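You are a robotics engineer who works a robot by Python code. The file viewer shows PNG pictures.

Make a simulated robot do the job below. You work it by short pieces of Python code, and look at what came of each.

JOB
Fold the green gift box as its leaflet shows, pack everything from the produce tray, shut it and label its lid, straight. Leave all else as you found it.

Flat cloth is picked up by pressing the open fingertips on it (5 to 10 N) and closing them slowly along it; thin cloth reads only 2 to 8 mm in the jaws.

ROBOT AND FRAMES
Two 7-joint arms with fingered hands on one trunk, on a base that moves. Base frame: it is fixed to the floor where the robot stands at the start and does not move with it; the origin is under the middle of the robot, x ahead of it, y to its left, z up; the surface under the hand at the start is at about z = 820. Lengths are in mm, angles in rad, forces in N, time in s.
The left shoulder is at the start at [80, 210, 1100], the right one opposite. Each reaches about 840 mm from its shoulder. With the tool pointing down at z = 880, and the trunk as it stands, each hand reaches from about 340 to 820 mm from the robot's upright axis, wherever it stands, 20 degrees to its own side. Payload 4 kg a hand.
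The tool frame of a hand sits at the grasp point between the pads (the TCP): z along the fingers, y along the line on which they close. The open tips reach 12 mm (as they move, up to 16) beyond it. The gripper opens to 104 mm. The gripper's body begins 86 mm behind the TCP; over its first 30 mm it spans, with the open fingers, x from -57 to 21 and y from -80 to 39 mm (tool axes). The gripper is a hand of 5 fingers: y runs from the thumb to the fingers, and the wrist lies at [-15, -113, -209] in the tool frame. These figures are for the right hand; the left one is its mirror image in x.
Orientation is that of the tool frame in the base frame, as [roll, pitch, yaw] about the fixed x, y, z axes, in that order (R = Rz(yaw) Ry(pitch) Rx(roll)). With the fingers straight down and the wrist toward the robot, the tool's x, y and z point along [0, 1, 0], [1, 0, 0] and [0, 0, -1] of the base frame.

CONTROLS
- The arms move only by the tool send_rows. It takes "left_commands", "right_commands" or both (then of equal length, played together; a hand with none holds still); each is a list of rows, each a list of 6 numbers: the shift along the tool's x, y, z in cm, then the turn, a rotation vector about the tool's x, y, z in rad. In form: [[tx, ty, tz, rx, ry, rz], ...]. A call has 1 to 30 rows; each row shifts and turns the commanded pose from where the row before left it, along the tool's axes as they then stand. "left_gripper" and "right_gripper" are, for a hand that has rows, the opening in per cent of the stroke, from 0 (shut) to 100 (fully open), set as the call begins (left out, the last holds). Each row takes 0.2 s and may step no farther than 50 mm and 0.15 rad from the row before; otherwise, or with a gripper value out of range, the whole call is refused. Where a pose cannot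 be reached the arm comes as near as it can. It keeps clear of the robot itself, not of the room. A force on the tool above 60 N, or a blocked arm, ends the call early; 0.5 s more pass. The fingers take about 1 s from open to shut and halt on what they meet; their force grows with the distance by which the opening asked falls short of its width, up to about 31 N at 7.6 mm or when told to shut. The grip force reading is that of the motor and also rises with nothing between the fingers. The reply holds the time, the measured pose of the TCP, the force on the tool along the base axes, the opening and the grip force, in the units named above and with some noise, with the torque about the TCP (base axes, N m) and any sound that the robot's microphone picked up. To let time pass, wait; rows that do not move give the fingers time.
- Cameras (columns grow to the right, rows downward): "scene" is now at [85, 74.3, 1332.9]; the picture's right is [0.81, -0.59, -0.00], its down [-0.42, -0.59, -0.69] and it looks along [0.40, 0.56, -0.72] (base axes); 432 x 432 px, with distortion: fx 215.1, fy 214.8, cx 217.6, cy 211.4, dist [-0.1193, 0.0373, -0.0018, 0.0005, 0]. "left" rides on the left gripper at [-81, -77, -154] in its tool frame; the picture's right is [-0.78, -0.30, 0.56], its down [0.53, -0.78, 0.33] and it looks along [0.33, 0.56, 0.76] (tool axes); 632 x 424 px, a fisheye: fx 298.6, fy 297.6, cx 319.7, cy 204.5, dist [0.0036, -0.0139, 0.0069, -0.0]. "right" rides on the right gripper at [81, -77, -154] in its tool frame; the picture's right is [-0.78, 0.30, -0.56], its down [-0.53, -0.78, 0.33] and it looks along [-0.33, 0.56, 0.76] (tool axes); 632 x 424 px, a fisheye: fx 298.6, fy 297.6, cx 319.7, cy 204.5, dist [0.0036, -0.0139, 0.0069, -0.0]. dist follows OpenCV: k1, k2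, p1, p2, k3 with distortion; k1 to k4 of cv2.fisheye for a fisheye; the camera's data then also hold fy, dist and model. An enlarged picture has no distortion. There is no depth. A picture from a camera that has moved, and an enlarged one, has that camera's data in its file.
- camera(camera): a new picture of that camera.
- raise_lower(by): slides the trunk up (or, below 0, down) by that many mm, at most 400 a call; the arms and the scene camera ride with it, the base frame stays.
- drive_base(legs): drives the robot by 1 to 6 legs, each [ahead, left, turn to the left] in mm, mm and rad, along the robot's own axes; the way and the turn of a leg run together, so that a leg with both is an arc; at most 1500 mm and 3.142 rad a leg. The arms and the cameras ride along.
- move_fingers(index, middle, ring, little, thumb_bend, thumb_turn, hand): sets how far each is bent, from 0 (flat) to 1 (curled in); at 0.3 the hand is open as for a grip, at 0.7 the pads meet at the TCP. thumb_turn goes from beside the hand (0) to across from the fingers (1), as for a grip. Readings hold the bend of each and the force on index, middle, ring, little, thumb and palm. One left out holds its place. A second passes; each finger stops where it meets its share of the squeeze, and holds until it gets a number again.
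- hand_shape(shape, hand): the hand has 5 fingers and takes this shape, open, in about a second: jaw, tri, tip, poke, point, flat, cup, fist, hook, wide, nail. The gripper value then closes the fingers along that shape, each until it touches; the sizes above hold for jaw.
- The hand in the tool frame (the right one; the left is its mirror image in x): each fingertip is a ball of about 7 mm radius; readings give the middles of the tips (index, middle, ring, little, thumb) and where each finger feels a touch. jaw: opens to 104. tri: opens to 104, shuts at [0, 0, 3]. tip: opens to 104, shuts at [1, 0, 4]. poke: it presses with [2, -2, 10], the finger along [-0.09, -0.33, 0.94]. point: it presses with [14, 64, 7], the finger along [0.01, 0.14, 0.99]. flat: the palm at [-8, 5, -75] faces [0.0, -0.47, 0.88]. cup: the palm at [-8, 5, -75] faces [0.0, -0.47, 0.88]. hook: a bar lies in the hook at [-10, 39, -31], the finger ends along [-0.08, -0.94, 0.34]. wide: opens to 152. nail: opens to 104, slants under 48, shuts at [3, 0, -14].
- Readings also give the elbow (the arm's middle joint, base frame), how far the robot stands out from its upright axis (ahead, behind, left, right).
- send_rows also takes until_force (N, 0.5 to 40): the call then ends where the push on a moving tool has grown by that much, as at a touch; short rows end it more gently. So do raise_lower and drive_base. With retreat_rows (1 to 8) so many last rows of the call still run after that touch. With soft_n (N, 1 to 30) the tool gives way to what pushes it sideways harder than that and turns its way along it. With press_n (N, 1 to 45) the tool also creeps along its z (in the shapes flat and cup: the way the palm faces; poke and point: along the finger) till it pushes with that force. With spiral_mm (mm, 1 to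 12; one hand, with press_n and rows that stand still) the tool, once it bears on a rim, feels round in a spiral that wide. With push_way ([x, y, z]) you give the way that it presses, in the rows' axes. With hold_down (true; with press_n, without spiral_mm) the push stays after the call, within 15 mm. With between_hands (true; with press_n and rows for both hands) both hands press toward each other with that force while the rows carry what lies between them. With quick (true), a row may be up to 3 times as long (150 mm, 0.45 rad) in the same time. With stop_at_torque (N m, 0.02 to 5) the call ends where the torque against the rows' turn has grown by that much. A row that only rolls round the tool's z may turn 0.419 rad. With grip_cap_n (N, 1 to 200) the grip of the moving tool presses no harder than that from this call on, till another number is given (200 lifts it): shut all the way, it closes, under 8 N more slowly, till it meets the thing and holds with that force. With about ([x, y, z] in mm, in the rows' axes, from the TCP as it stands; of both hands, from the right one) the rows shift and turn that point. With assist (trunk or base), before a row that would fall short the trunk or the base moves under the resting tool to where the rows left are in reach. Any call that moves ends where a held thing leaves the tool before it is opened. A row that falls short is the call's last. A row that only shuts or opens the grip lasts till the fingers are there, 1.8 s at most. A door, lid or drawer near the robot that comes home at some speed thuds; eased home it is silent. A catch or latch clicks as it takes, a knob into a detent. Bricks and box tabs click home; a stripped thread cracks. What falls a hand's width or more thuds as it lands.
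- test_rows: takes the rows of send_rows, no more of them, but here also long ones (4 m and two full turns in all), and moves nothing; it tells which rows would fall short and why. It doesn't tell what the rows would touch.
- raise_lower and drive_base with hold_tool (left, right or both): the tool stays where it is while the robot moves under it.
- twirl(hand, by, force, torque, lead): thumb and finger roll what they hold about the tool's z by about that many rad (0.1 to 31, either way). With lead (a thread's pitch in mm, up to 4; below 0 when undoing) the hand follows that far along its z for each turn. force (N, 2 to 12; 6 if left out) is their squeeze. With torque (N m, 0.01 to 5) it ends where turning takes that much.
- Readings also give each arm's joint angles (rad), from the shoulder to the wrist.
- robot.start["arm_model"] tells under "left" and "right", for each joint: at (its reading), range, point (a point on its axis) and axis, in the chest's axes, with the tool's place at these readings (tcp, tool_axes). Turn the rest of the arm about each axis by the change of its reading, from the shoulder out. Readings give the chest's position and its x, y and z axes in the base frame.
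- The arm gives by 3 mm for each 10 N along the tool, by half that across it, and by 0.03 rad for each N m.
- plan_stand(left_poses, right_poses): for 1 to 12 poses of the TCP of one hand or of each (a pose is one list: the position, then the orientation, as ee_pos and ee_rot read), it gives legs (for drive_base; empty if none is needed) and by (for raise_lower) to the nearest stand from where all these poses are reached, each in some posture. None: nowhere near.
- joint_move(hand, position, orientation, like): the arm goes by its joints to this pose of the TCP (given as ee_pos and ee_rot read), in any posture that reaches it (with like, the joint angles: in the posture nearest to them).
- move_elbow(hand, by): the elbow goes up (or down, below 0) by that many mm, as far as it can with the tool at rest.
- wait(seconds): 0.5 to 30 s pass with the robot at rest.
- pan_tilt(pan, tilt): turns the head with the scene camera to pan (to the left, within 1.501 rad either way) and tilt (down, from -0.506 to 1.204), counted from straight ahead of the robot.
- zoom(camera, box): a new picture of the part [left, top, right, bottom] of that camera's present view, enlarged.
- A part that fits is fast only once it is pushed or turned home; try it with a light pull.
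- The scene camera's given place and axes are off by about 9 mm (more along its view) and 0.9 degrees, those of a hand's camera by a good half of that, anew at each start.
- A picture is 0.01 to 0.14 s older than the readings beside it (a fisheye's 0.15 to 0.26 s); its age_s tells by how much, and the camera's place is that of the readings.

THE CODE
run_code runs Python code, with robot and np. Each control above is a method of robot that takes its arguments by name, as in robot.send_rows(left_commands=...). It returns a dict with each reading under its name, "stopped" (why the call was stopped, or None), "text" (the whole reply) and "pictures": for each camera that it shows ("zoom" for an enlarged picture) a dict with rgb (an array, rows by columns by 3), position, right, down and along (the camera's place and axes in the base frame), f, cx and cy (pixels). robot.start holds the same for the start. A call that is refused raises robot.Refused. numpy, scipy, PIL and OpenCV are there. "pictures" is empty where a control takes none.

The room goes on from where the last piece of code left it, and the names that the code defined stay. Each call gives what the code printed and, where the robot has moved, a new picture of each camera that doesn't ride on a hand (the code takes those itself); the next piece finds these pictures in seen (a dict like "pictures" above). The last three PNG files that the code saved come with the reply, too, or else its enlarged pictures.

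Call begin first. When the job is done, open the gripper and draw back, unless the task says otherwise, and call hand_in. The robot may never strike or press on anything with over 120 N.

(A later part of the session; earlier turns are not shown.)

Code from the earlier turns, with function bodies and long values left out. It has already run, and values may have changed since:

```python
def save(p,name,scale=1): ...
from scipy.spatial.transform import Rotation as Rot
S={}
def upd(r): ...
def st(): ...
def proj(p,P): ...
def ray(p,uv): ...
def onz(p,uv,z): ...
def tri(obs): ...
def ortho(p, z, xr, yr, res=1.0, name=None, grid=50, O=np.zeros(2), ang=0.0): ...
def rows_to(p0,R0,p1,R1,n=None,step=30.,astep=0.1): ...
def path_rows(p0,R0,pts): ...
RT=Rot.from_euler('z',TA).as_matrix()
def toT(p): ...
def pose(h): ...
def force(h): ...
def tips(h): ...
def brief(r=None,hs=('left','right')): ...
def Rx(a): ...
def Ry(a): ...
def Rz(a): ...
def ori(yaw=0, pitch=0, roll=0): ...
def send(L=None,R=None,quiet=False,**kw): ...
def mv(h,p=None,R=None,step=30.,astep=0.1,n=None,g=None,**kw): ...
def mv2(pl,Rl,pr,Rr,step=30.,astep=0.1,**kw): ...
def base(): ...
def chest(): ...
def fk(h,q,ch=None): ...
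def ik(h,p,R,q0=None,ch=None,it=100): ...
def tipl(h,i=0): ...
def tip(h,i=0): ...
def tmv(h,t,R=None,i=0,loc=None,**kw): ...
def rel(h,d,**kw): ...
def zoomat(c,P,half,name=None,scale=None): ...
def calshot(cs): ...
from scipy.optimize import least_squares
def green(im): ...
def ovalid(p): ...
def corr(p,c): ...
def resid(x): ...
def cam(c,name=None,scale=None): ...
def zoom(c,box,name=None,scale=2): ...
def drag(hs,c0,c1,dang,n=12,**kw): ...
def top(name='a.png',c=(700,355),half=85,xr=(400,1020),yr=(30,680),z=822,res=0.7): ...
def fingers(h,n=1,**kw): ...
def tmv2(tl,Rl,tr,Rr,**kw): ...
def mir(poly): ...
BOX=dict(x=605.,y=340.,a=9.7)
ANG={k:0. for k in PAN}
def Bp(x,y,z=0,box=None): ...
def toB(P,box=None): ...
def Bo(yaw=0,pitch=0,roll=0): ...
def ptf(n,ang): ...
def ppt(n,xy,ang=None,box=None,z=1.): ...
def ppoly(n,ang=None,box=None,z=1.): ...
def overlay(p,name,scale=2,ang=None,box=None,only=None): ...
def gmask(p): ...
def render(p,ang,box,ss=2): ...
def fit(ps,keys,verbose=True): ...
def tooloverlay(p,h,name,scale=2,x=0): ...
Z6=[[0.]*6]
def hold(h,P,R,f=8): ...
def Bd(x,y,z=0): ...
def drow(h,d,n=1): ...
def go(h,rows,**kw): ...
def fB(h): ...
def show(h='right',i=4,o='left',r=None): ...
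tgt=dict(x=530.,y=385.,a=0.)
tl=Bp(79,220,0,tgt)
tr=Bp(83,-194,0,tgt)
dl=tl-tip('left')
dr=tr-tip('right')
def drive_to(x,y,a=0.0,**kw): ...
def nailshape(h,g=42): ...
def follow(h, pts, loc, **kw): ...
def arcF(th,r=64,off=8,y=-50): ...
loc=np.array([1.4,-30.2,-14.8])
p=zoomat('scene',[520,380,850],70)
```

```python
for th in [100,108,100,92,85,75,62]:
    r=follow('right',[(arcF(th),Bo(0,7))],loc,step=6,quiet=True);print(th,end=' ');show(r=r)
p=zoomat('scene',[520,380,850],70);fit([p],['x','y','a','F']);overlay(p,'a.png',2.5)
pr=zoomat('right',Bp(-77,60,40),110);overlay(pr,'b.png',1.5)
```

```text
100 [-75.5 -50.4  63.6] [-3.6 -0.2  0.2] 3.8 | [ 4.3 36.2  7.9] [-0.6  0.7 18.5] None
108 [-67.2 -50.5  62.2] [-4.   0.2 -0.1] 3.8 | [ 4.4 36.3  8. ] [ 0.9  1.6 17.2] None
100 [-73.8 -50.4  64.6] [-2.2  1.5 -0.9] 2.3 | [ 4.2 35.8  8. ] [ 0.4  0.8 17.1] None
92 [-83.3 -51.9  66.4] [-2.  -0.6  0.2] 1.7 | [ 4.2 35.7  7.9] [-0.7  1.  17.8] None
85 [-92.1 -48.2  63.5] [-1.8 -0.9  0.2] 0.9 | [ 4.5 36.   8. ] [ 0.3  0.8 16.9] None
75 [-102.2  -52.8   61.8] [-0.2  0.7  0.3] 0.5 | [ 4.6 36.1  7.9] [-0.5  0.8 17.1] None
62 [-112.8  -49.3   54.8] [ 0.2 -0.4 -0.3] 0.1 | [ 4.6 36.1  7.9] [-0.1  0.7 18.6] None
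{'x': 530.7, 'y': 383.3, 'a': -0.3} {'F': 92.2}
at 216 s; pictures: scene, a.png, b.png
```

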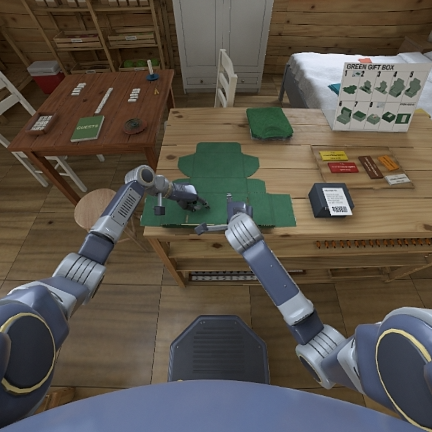

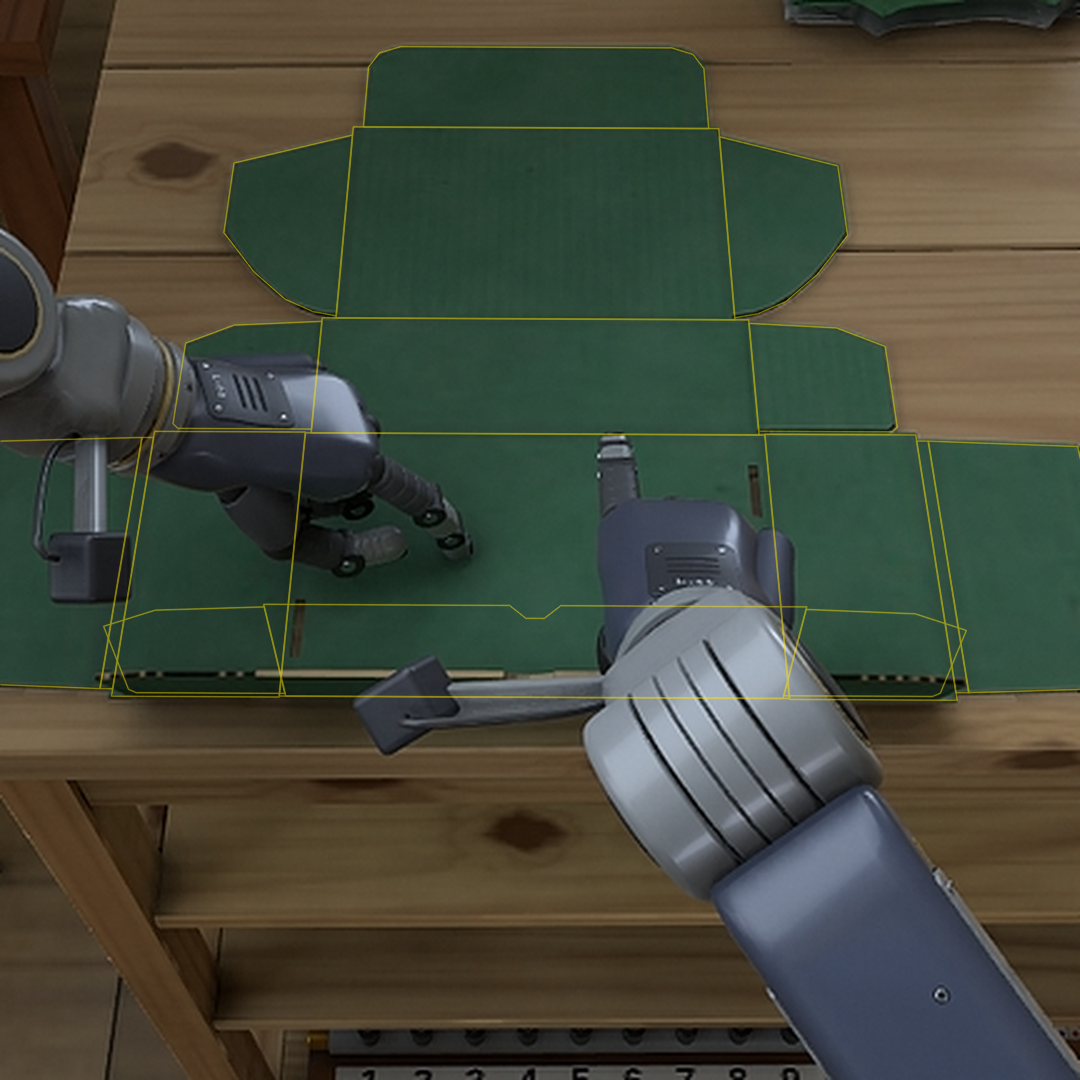

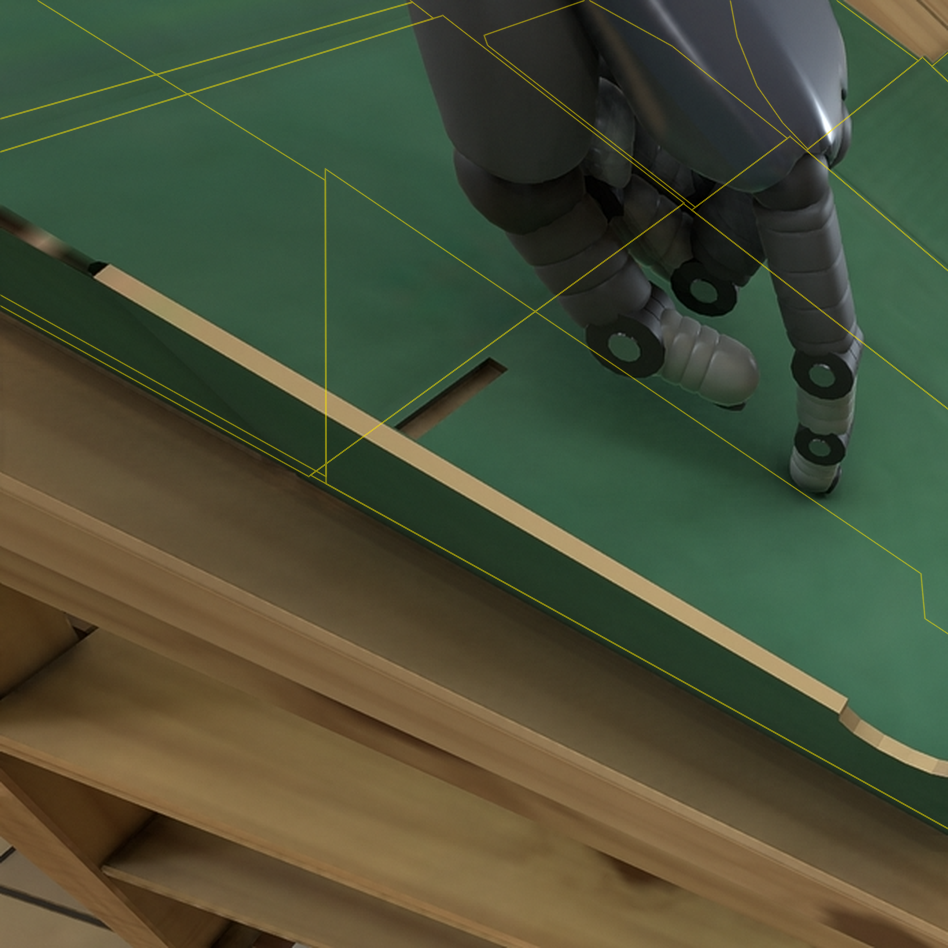

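```python
def solveang(obs,keys,apply=True):
    # obs: (pic, panel, flat xy, pixel, scale)
    def un(x):
        a=dict(ANG);b=dict(BOX)
        for k,v in zip(keys,x): (b if k in b else a)[k]=v
        return a,b
    def f(x):
        a,b=un(x);return np.concatenate([(proj(p,ppt(n,xy,a,b))+.5)*s-.5-np.array(uv) for p,n,xy,uv,s in obs])
    so=least_squares(f,[BOX[k] if k in BOX else ANG[k] for k in keys]);a,b=un(so.x)
    if apply: ANG.update(a);BOX.update(b)
    print({k:round(float(v),1) for k,v in zip(keys,so.x)},'res',so.fun.round(1))
solveang([(p,'F',(-155,116.5),(257,672),2.5),(pr,'F',(-155,116.5),(101,273),1.5),(pr,'F',(-155,11),(843,704),1.5)],['F'])
r=follow('right',[(arcF(th),Bo(0,7-max(0,th-90)*0.3)) for th in range(70,131,10)],loc,step=8,quiet=True);show(r=r)
r=follow('right',[(arcF(th),Bo(0,7-max(0,th-90)*0.3)) for th in range(120,69,-10)],loc,step=8,quiet=True);show(r=r)
ANG['F']=90
p=zoomat('scene',[520,380,850],70);overlay(p,'a.png',2.5)
pr=zoomat('right',Bp(-77,60,40),110);overlay(pr,'b.png',1.5)
```

```text
{'F': 68.1} res [ 1.   3.2 23.3 19.   3.4  9.7]
[-47.4 -51.6  57.7] [-7.8 -0.4  5.7] 10.3 | [ 3.1 36.7  7.8] [ 4.4  1.6 16.8] None
[-105.7  -49.2   55.1] [ 0.7 -0.1  0. ] 0.0 | [ 3.  37.6  8.2] [ 2.1 -0.6 18.5] None
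at 223 s; pictures: scene, a.png, b.png
```

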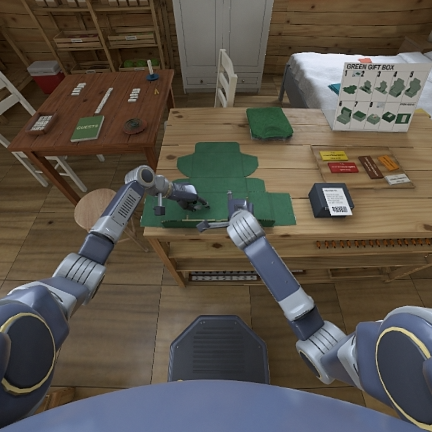

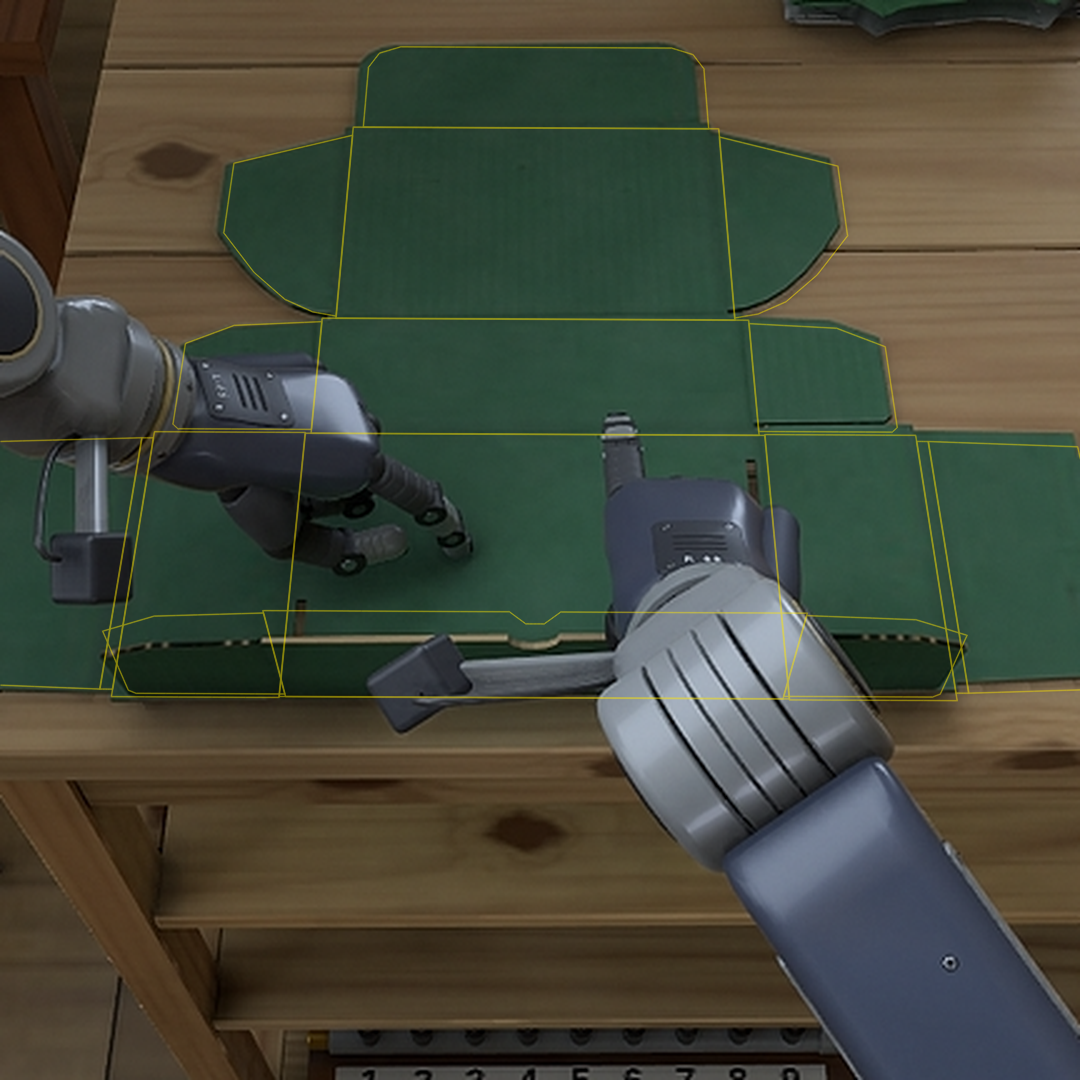

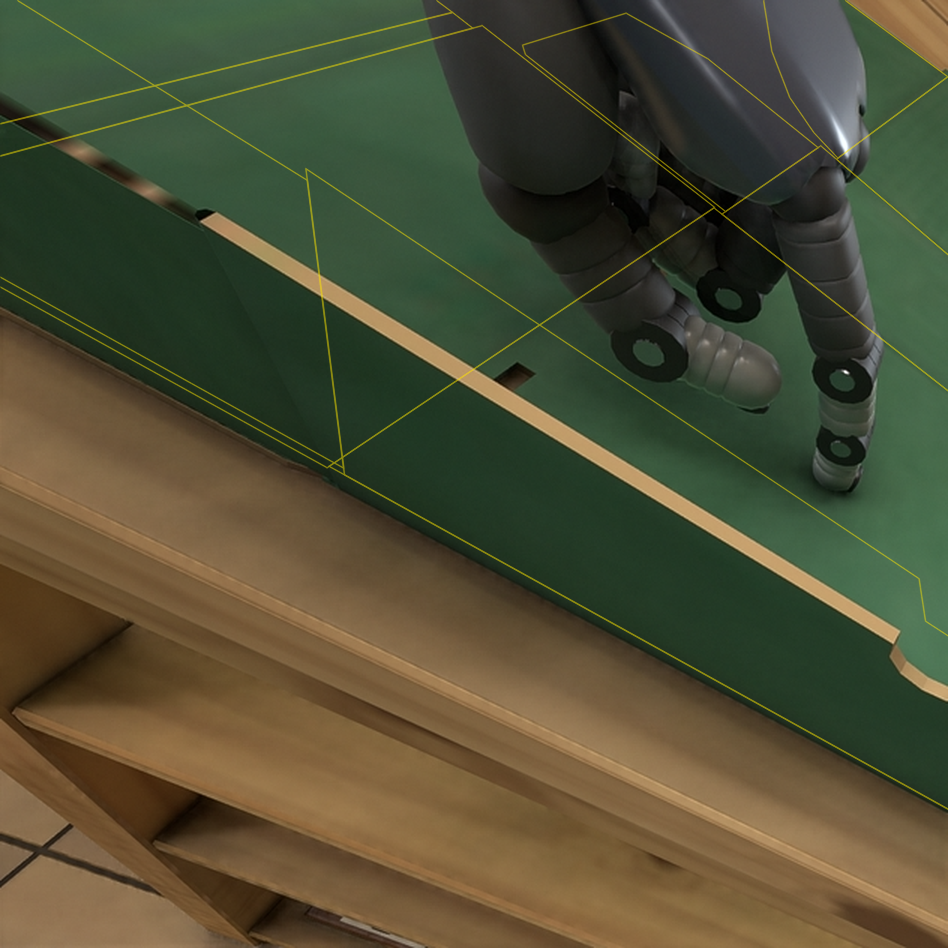

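```python
fit([p],['x','y','a'])
solveang([(p,'F',(-155,116.5),(261,640),2.5),(pr,'F',(-155,116.5),(205,218),1.5),(pr,'F',(-155,11),(897,637),1.5)],['F'])
r=follow('right',[(arcF(th),Bo(0,7-max(0,th-90)*0.3)) for th in range(70,111,10)],loc,step=8,quiet=True);show(r=r)
for th in(114,118,121,124):
    r=follow('right',[(arcF(th),Bo(0,7-max(0,th-90)*0.3))],loc,step=8,quiet=True);print(th,end=' ');show(r=r)
    if S['right_finger forces'][4]>6:break
for i in range(3):
    upd(robot.wait(seconds=4));show()
r=follow('right',[(arcF(th),Bo(0,7-max(0,th-90)*0.3)) for th in range(110,69,-10)],loc,step=8,quiet=True);show(r=r)
p=zoomat('scene',[520,380,850],70);overlay(p,'a.png',2.5)
pr=zoomat('right',Bp(-77,60,40),110);overlay(pr,'b.png',1.5)
```

```text
{'x': 532.3, 'y': 383.4, 'a': 0.7} {}
{'F': 78.5} res [ 2.   4.1  8.4  7.5 -2.5  2.5]
[-64.9 -50.1  64.5] [-2.1  0.1  0.1] 1.8 | [ 2.  37.4  8.5] [ 2.  -0.1 18.6] None
114 [-58.6 -50.2  63.1] [-2.2  0.7  0.5] 2.5 | [ 2.2 36.5  8.1] [ 1.7  1.6 18.5] None
118 [-55.9 -51.6  61. ] [-2.2  0.5  0.7] 2.6 | [ 2.2 36.8  8. ] [ 1.   0.9 19.2] None
121 [-52.2 -50.2  61. ] [-3.4 -0.5  0.2] 2.9 | [ 2.4 36.7  7.9] [ 1.6  1.  17.6] None
124 [-50.1 -50.6  58. ] [-5.9  0.   3.9] 7.0 | [ 2.1 36.6  8. ] [ 3.5  0.  17.5] None
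[-50.1 -49.8  57.6] [-4.4 -1.3  3.6] 6.5 | [ 2.3 36.4  8.2] [ 3.7  0.7 16.6] None
[-49.8 -49.1  56.9] [-4.7  0.3  3.1] 5.4 | [ 1.9 37.4  8.4] [ 3.3 -0.7 17.2] None
[-50.  -49.2  57. ] [-4.1 -1.2  4. ] 6.0 | [ 2.4 36.5  8.1] [ 2.5  0.7 17.1] None
[-103.2  -49.    60.2] [ 0.3 -0.6  2.2] 0.1 | [ 1.8 35.1  7.4] [ 1.5  0.5 18.3] None
at 242 s; pictures: scene, a.png, b.png
```

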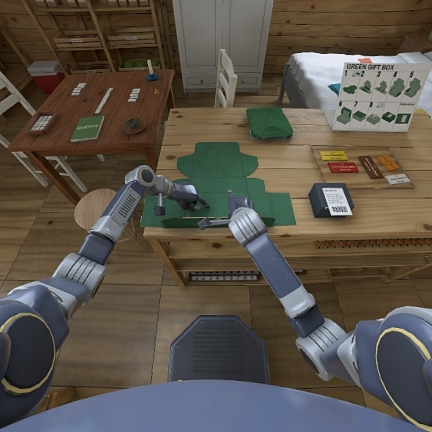

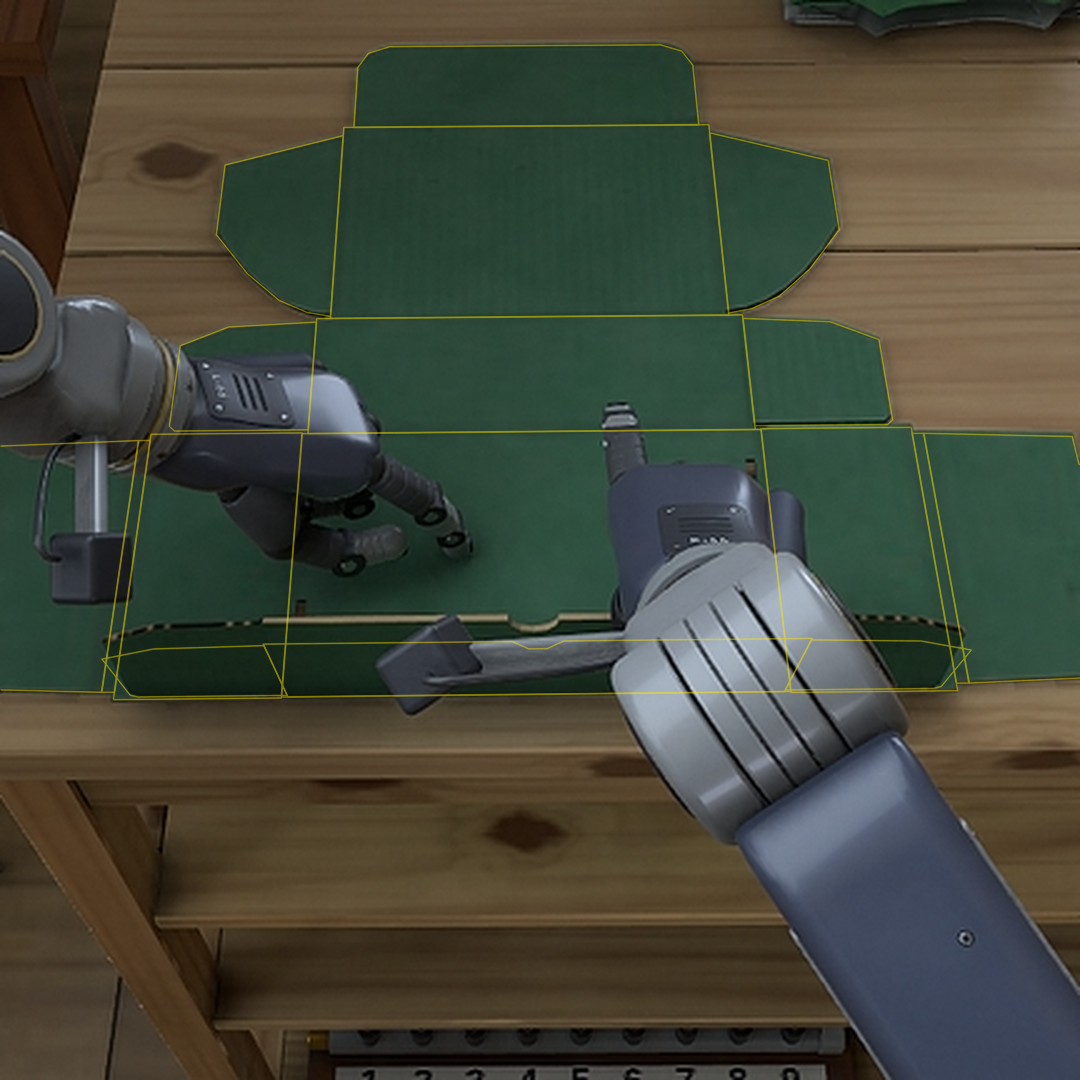

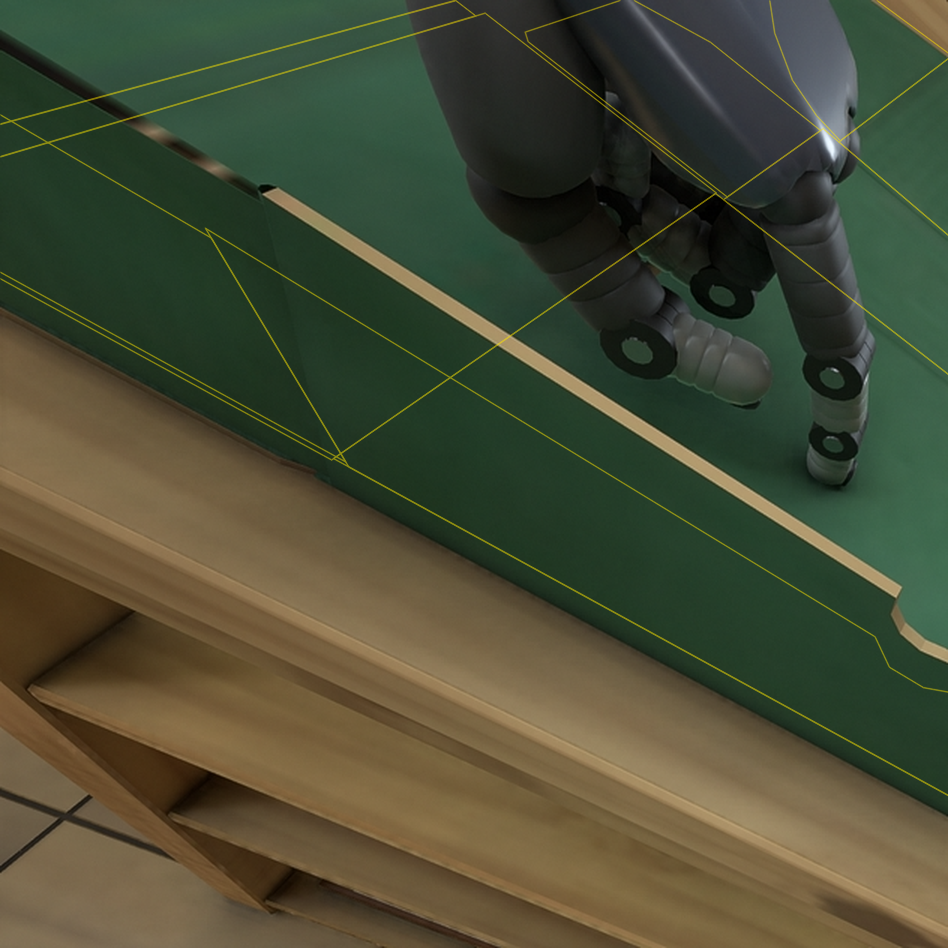

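```python
solveang([(p,'F',(-155,116.5),(263,621),2.5),(pr,'F',(-155,116.5),(267,192),1.5),(pr,'F',(-155,11),(898,592),1.5)],['F'])
r=follow('right',[(arcF(th),Bo(0,7-max(0,th-90)*0.3)) for th in list(range(70,121,10))+[122.5]],loc,step=8,quiet=True);show(r=r)
upd(robot.wait(seconds=20));show()
r=follow('right',[(arcF(th),Bo(0,7-max(0,th-90)*0.3)) for th in range(110,69,-10)],loc,step=8,quiet=True);show(r=r)
ANG['F']=90
p=zoomat('scene',[520,380,850],70);overlay(p,'a.png',2.5)
pr=zoomat('right',Bp(-77,60,40),110);overlay(pr,'b.png',1.5)
```

```text
{'F': 85.8} res [ 1.   1.3  2.6  1.  -0.   2.8]
[-52.5 -50.8  57.5] [-2.5 -0.   1.1] 3.0 | [ 1.8 35.1  7.2] [ 2.2 -0.3 17.6] None
[-52.4 -50.7  57.6] [-2.1 -1.4  1.6] 2.6 | [ 1.8 34.7  7.2] [ 2.1 -0.5 17.6] None
[-106.8  -50.7   60.4] [0.7 1.1 1.8] 0.0 | [ 2.  35.3  7.4] [ 1.7 -0.3 18.9] None
at 267 s; pictures: scene, a.png, b.png
```

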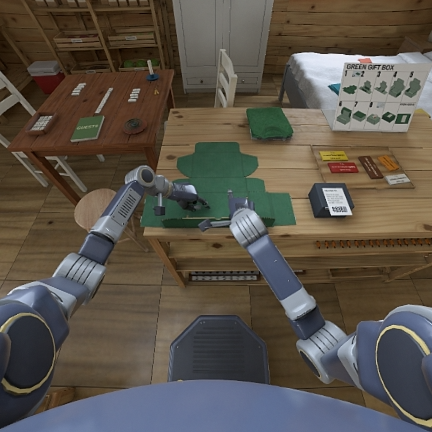

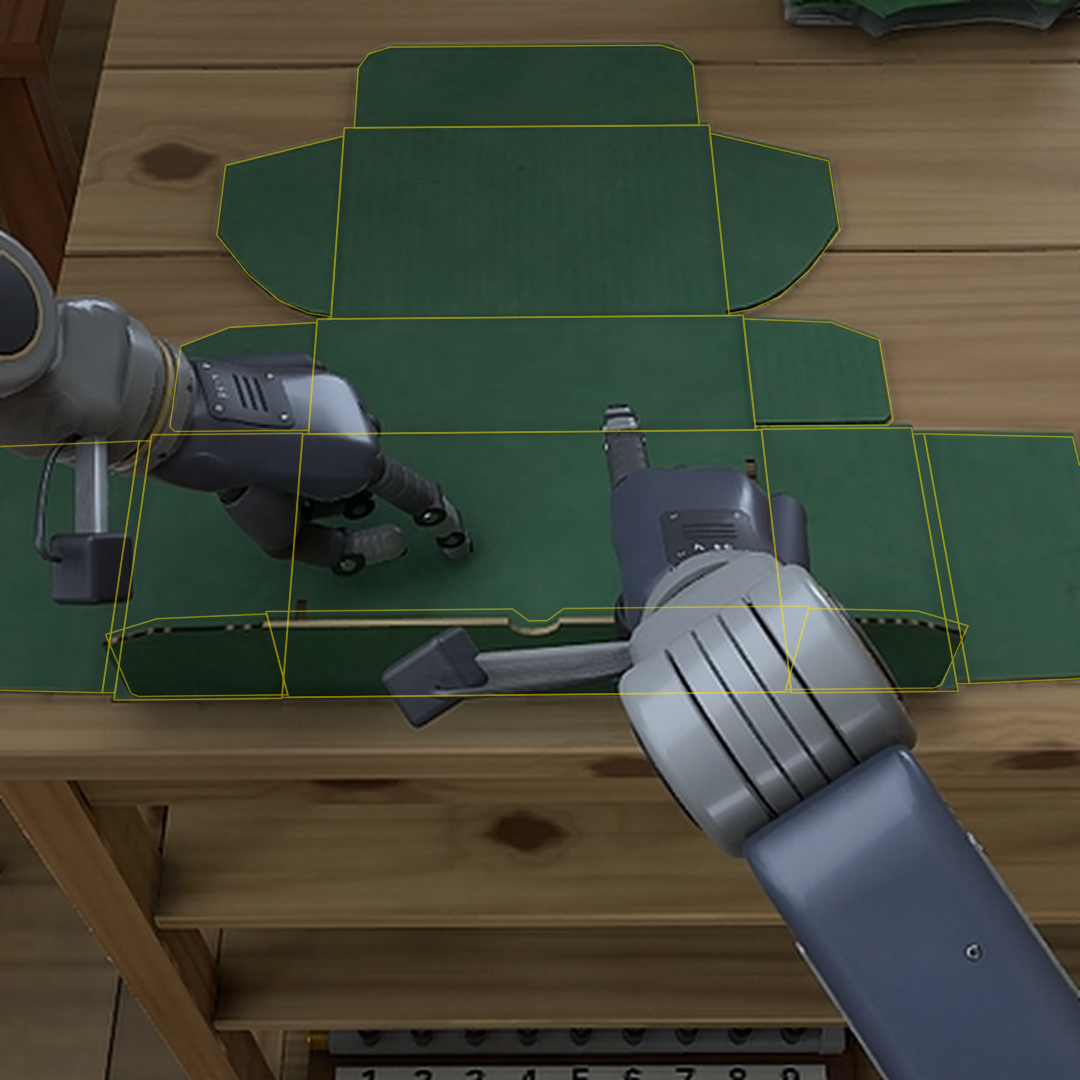

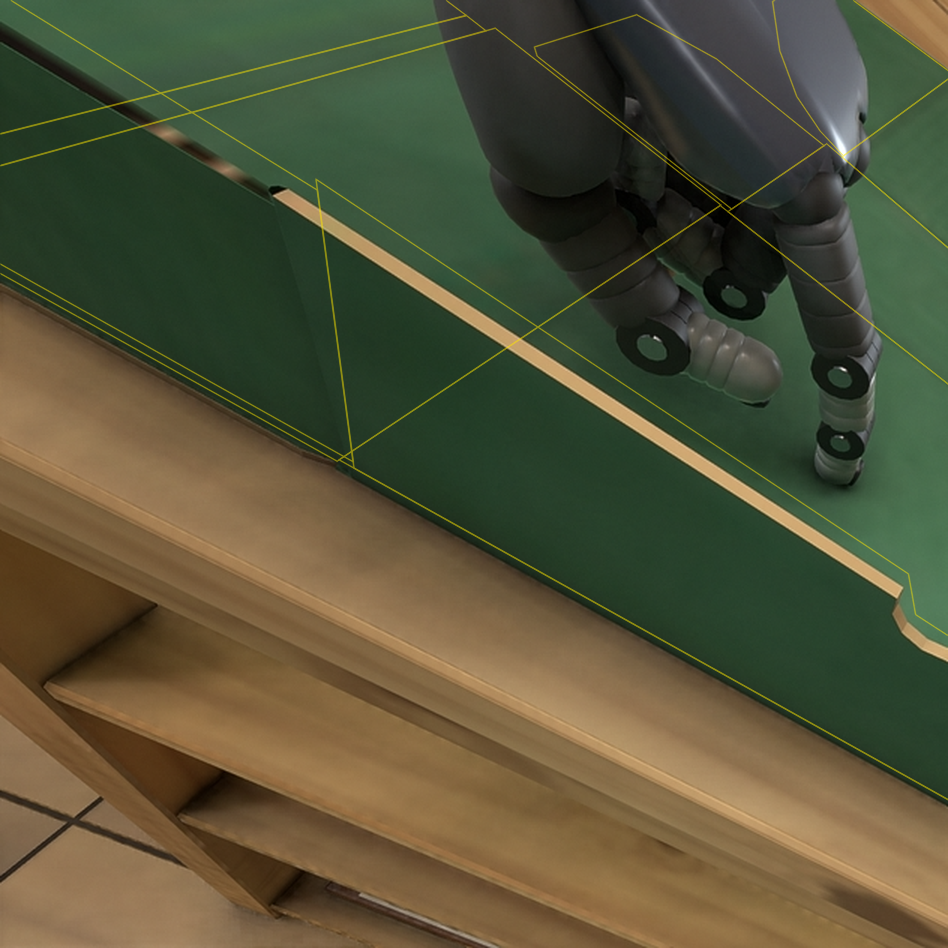

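```python
rel('left',[0,0,25],quiet=True)
hold('left',Bp(30,40,9),Bo(-85,0),16)
r=follow('right',[(arcF(th),Bo(0,7-max(0,th-90)*0.3)) for th in list(range(70,121,10))],loc,step=8,quiet=True);show(r=r)
for th in(123,126,129):
    r=follow('right',[(arcF(th),Bo(0,7-max(0,th-90)*0.3))],loc,step=8,quiet=True);print(th,S['left_finger forces'],end=' ');show(r=r)
    if S['right_finger forces'][4]>6:break
r=follow('right',[(arcF(th),Bo(0,7-max(0,th-90)*0.3)) for th in range(110,69,-10)],loc,step=8,quiet=True);show(r=r)
p=zoomat('scene',[520,380,850],70);overlay(p,'a.png',2.5)
```

```text
hold left [32.3 30.7  9.6] [-0.2  4.5 11.5] [12.1, 0.1, 0.0, 0.0, 0.0, 0.0] None
[-53.7 -51.8  60. ] [-2.   0.2  0.8] 2.0 | [31.9 29.7  6.9] [ 0.3  5.1 14.6] None
123 [14.4, 0.0, 0.0, 0.0, 0.0, 0.1] [-51.6 -48.5  57.3] [-2.9 -1.3  0.5] 2.7 | [31.7 29.6  7.2] [-1.2  4.7 14.3] None
126 [13.6, 0.0, 0.0, 0.0, 0.0, 0.0] [-45.4 -50.2  59.2] [-3.1 -0.3  0.4] 3.1 | [31.8 29.3  6.9] [-0.1  4.6 13.4] None
129 [15.1, 0.1, 0.0, 0.1, 0.1, 0.1] [-43.9 -50.7  57. ] [-2.3 -0.3  2.7] 3.4 | [32.2 27.7  7.6] [-0.1  4.6 14.4] None
[-104.5  -53.6   59.8] [0.6 0.3 3.1] 0.0 | [32.1 29.1  6.3] [-0.1  3.1 14.7] None
at 279 s; pictures: scene, a.png
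```

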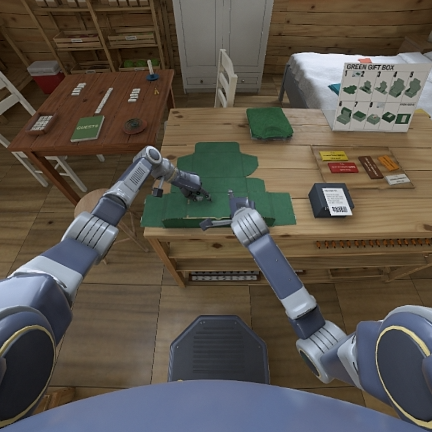

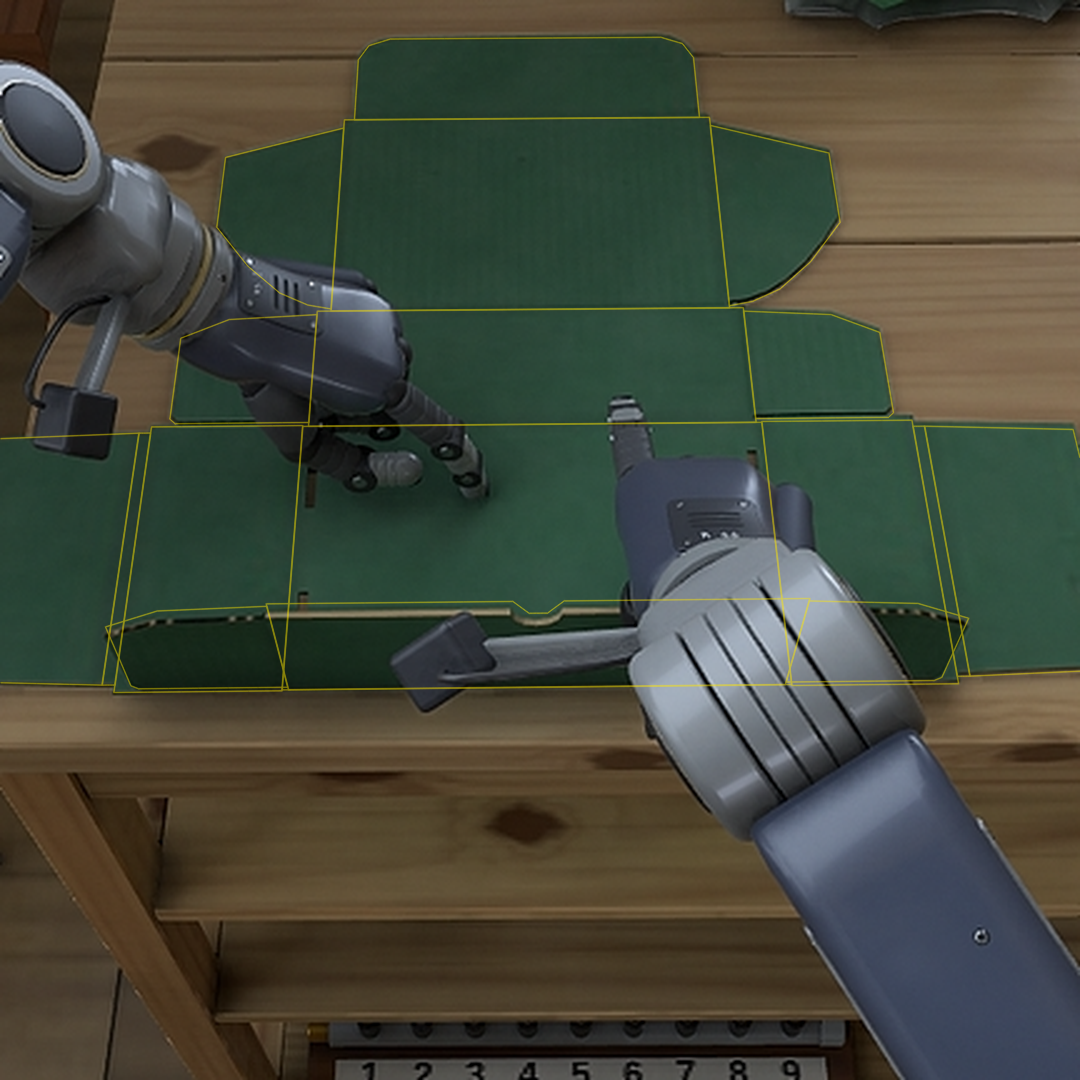

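```python
r=follow('right',[(arcF(th),Bo(0,7-max(0,th-90)*0.3)) for th in list(range(70,131,10))+[133]],loc,step=8,quiet=True);show(r=r)
upd(robot.wait(seconds=1))
r=follow('right',[(arcF(th),Bo(0,7-max(0,th-90)*0.3)) for th in range(120,69,-10)],loc,step=8,quiet=True);show(r=r)
rel('right',[0,0,60],quiet=True);rel('left',[0,0,110],quiet=True)
mv('right',[420,150,980],ori(20,0),quiet=True)
mv('left',[430,620,980],ori(-30,0),quiet=True)
p=zoomat('scene',[600,380,850],80);fit([p],['x','y','a']);overlay(p,'a.png',2.5)
pr=zoomat('right',Bp(-77,-100,40),110);overlay(pr,'b.png',1.5)
```

```text
[-43.  -48.5  50.6] [-4.3 -1.   2. ] 4.1 | [32.  28.1  6.4] [ 0.5  3.9 14.9] None
[-101.9  -51.8   63.4] [ 0.5 -0.1  8.7] 0.0 | [31.9 28.   6.5] [ 1.5  4.  15.4] None
{'x': 533.1, 'y': 382.2, 'a': 1.1} {}
at 293 s; pictures: scene, a.png, b.png
```

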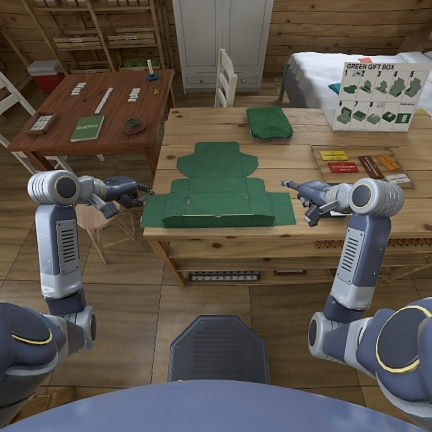

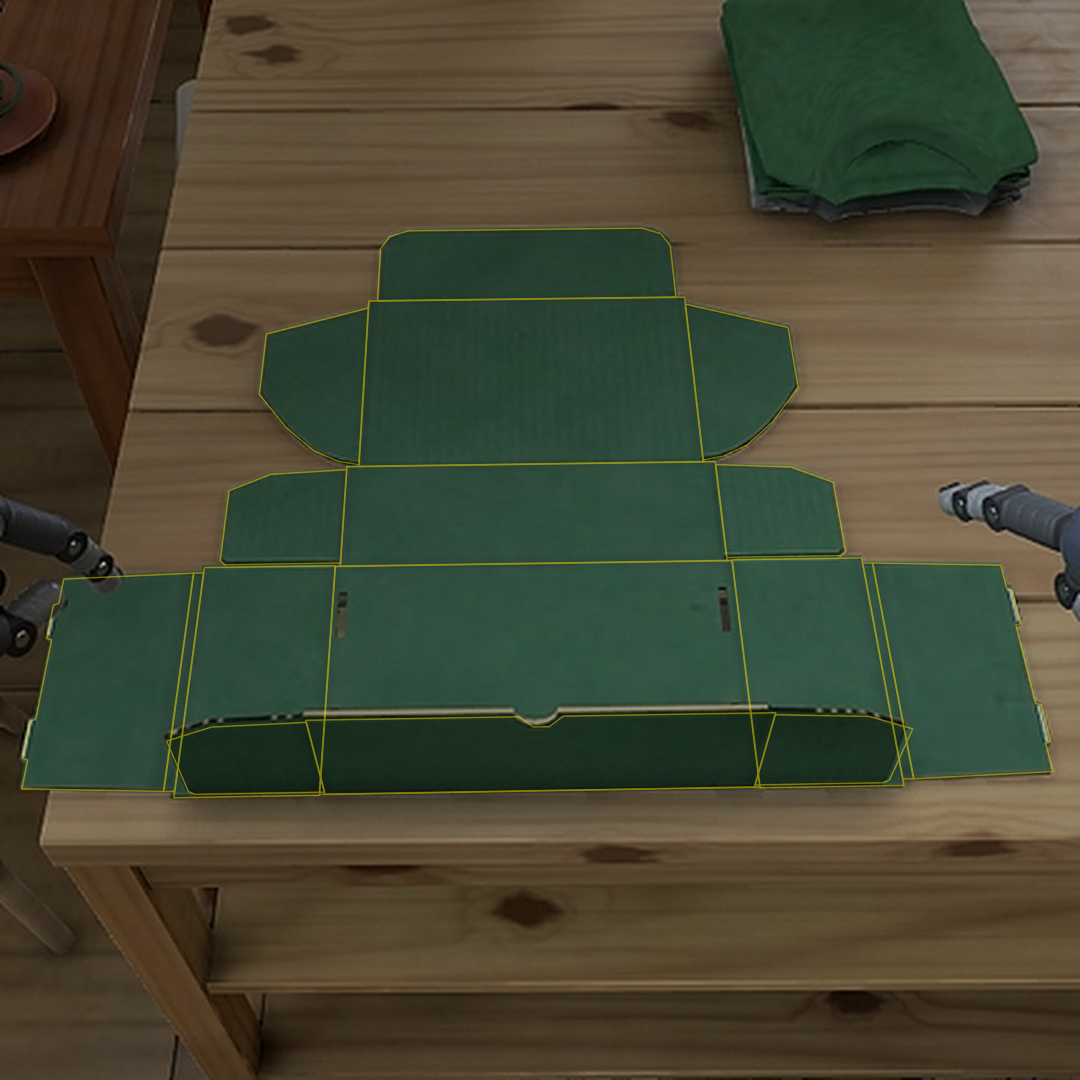

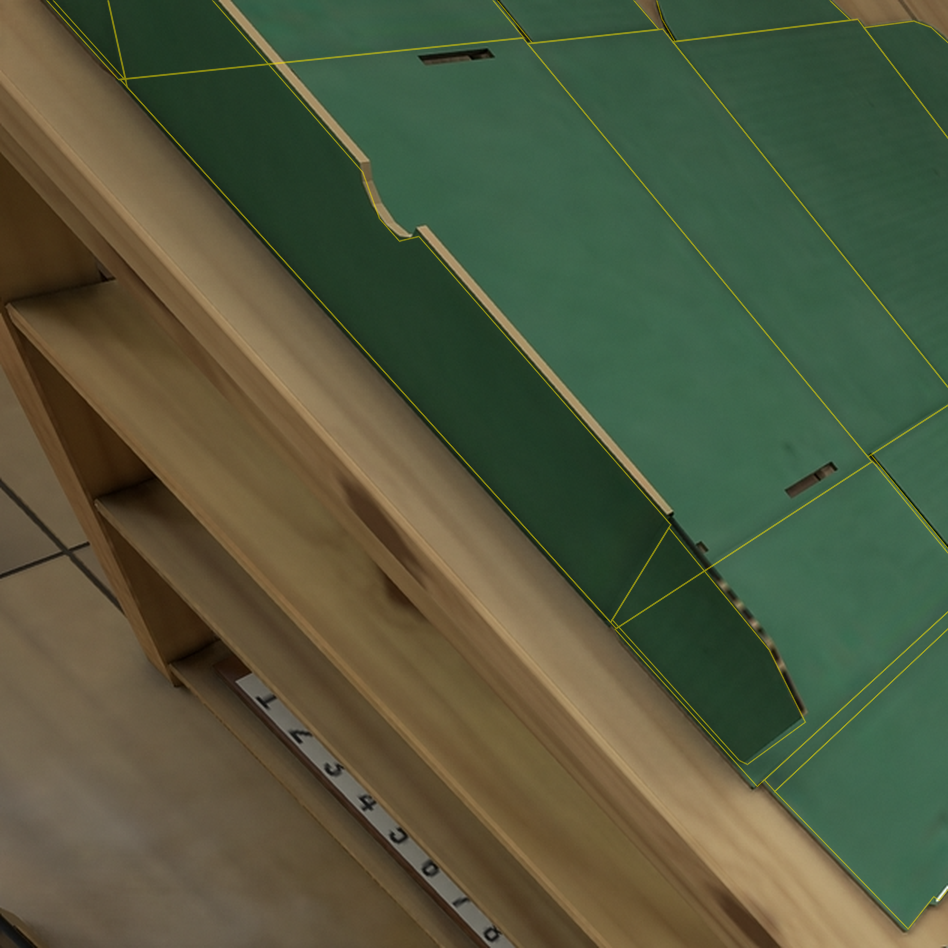

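```python
ANG['F']=92
def J(h): print(h,'q',np.array(S[h+'_joint angles']).round(2),'elbow',(RT.T@np.array(S[h+'_elbow'])).round(0))
upd(robot.hand_shape(shape='point',hand='right'))
tmv('right',Bp(91,-202,120),ori(25,0),quiet=True)
tmv('right',Bp(91,-202,20),ori(25,0),quiet=True);J('right')
rel('right',[0,0,-18],n=6,until_force=2,quiet=True);print(toB(tip('right')),force('right'))
d=Bp(84,-194+60,0)-tip('right');d[2]=0
r=go('right',Z6+drow('right',d,12),press_n=2.5)
BOX['y']+=60
p=zoomat('scene',[600,440,850],90);fit([p],['x','y','a']);overlay(p,'a.png',2.5)
```

```text
right q [ 0.49  0.53 -0.45  1.15  0.57 -1.08 -0.59] elbow [ 178.  103. 1011.]
[  89.243 -200.428    5.79 ] [-0.562  0.211  1.4  ]
right pos [569.6 210.2 825.8] z [ 0.  0. -1.] y [0.91 0.42 0.  ] F [-0.3 -0.7  2. ] w 95.9 ff [2.1, 0.1, 0.0, 0.0, 0.0, 0.0]
  >> right joints allow a turn about the tool's z of: [2.269, -1.222]
{'x': 523.7, 'y': 438.7, 'a': 2.7} {}
at 303 s; pictures: scene, a.png
```

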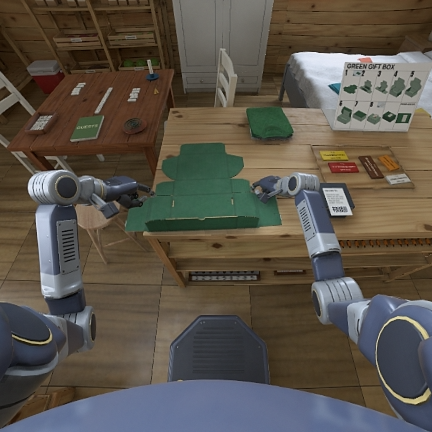

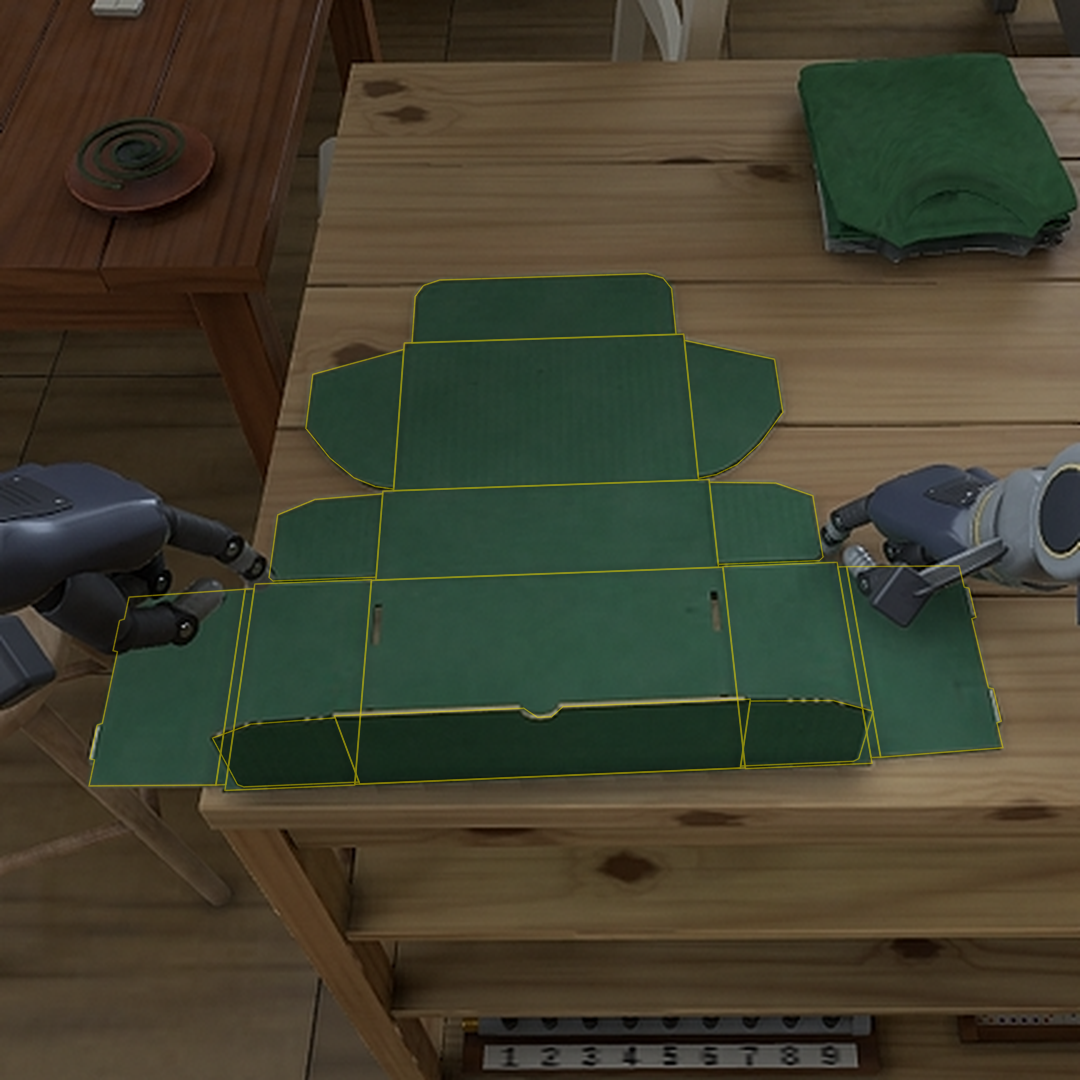

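```python
r=go('right',Z6+drow('right',[3,52,0],12),press_n=2.5)
rel('right',[0,-5,120],quiet=True)
BOX['y']+=52
drive_to(40,490)
p=zoomat('scene',[600,490,850],100);fit([p],['x','y','a']);overlay(p,'a.png',2.5)
upd(robot.pan_tilt(pan=0.7,tilt=1.1));cam('scene','b.png');upd(robot.pan_tilt(pan=0.0,tilt=1.0))
J('left');J('right')
```

```text
right pos [572.5 261.5 826.2] z [ 0.  0. -1.] y [0.91 0.42 0.  ] F [ 0.4 -1.7  1.5] w 0.0 ff [2.1, 0.0, 0.0, 0.1, 0.0, 0.1]
  >> right joints allow a turn about the tool's z of: [2.094, -1.222]
base (array([ 38.498, 488.342]), 0.0030000000000000027) None
{'x': 517.9, 'y': 485.2, 'a': 5.8} {}
left q [ 1.    0.42 -0.82  1.95  0.69 -1.63 -0.42] elbow [ 163.  804. 1000.]
right q [ 0.26  0.61 -0.47  1.43  0.4  -1.33 -0.19] elbow [ 270.  230. 1021.]
at 312 s; pictures: scene, a.png, b.png
```

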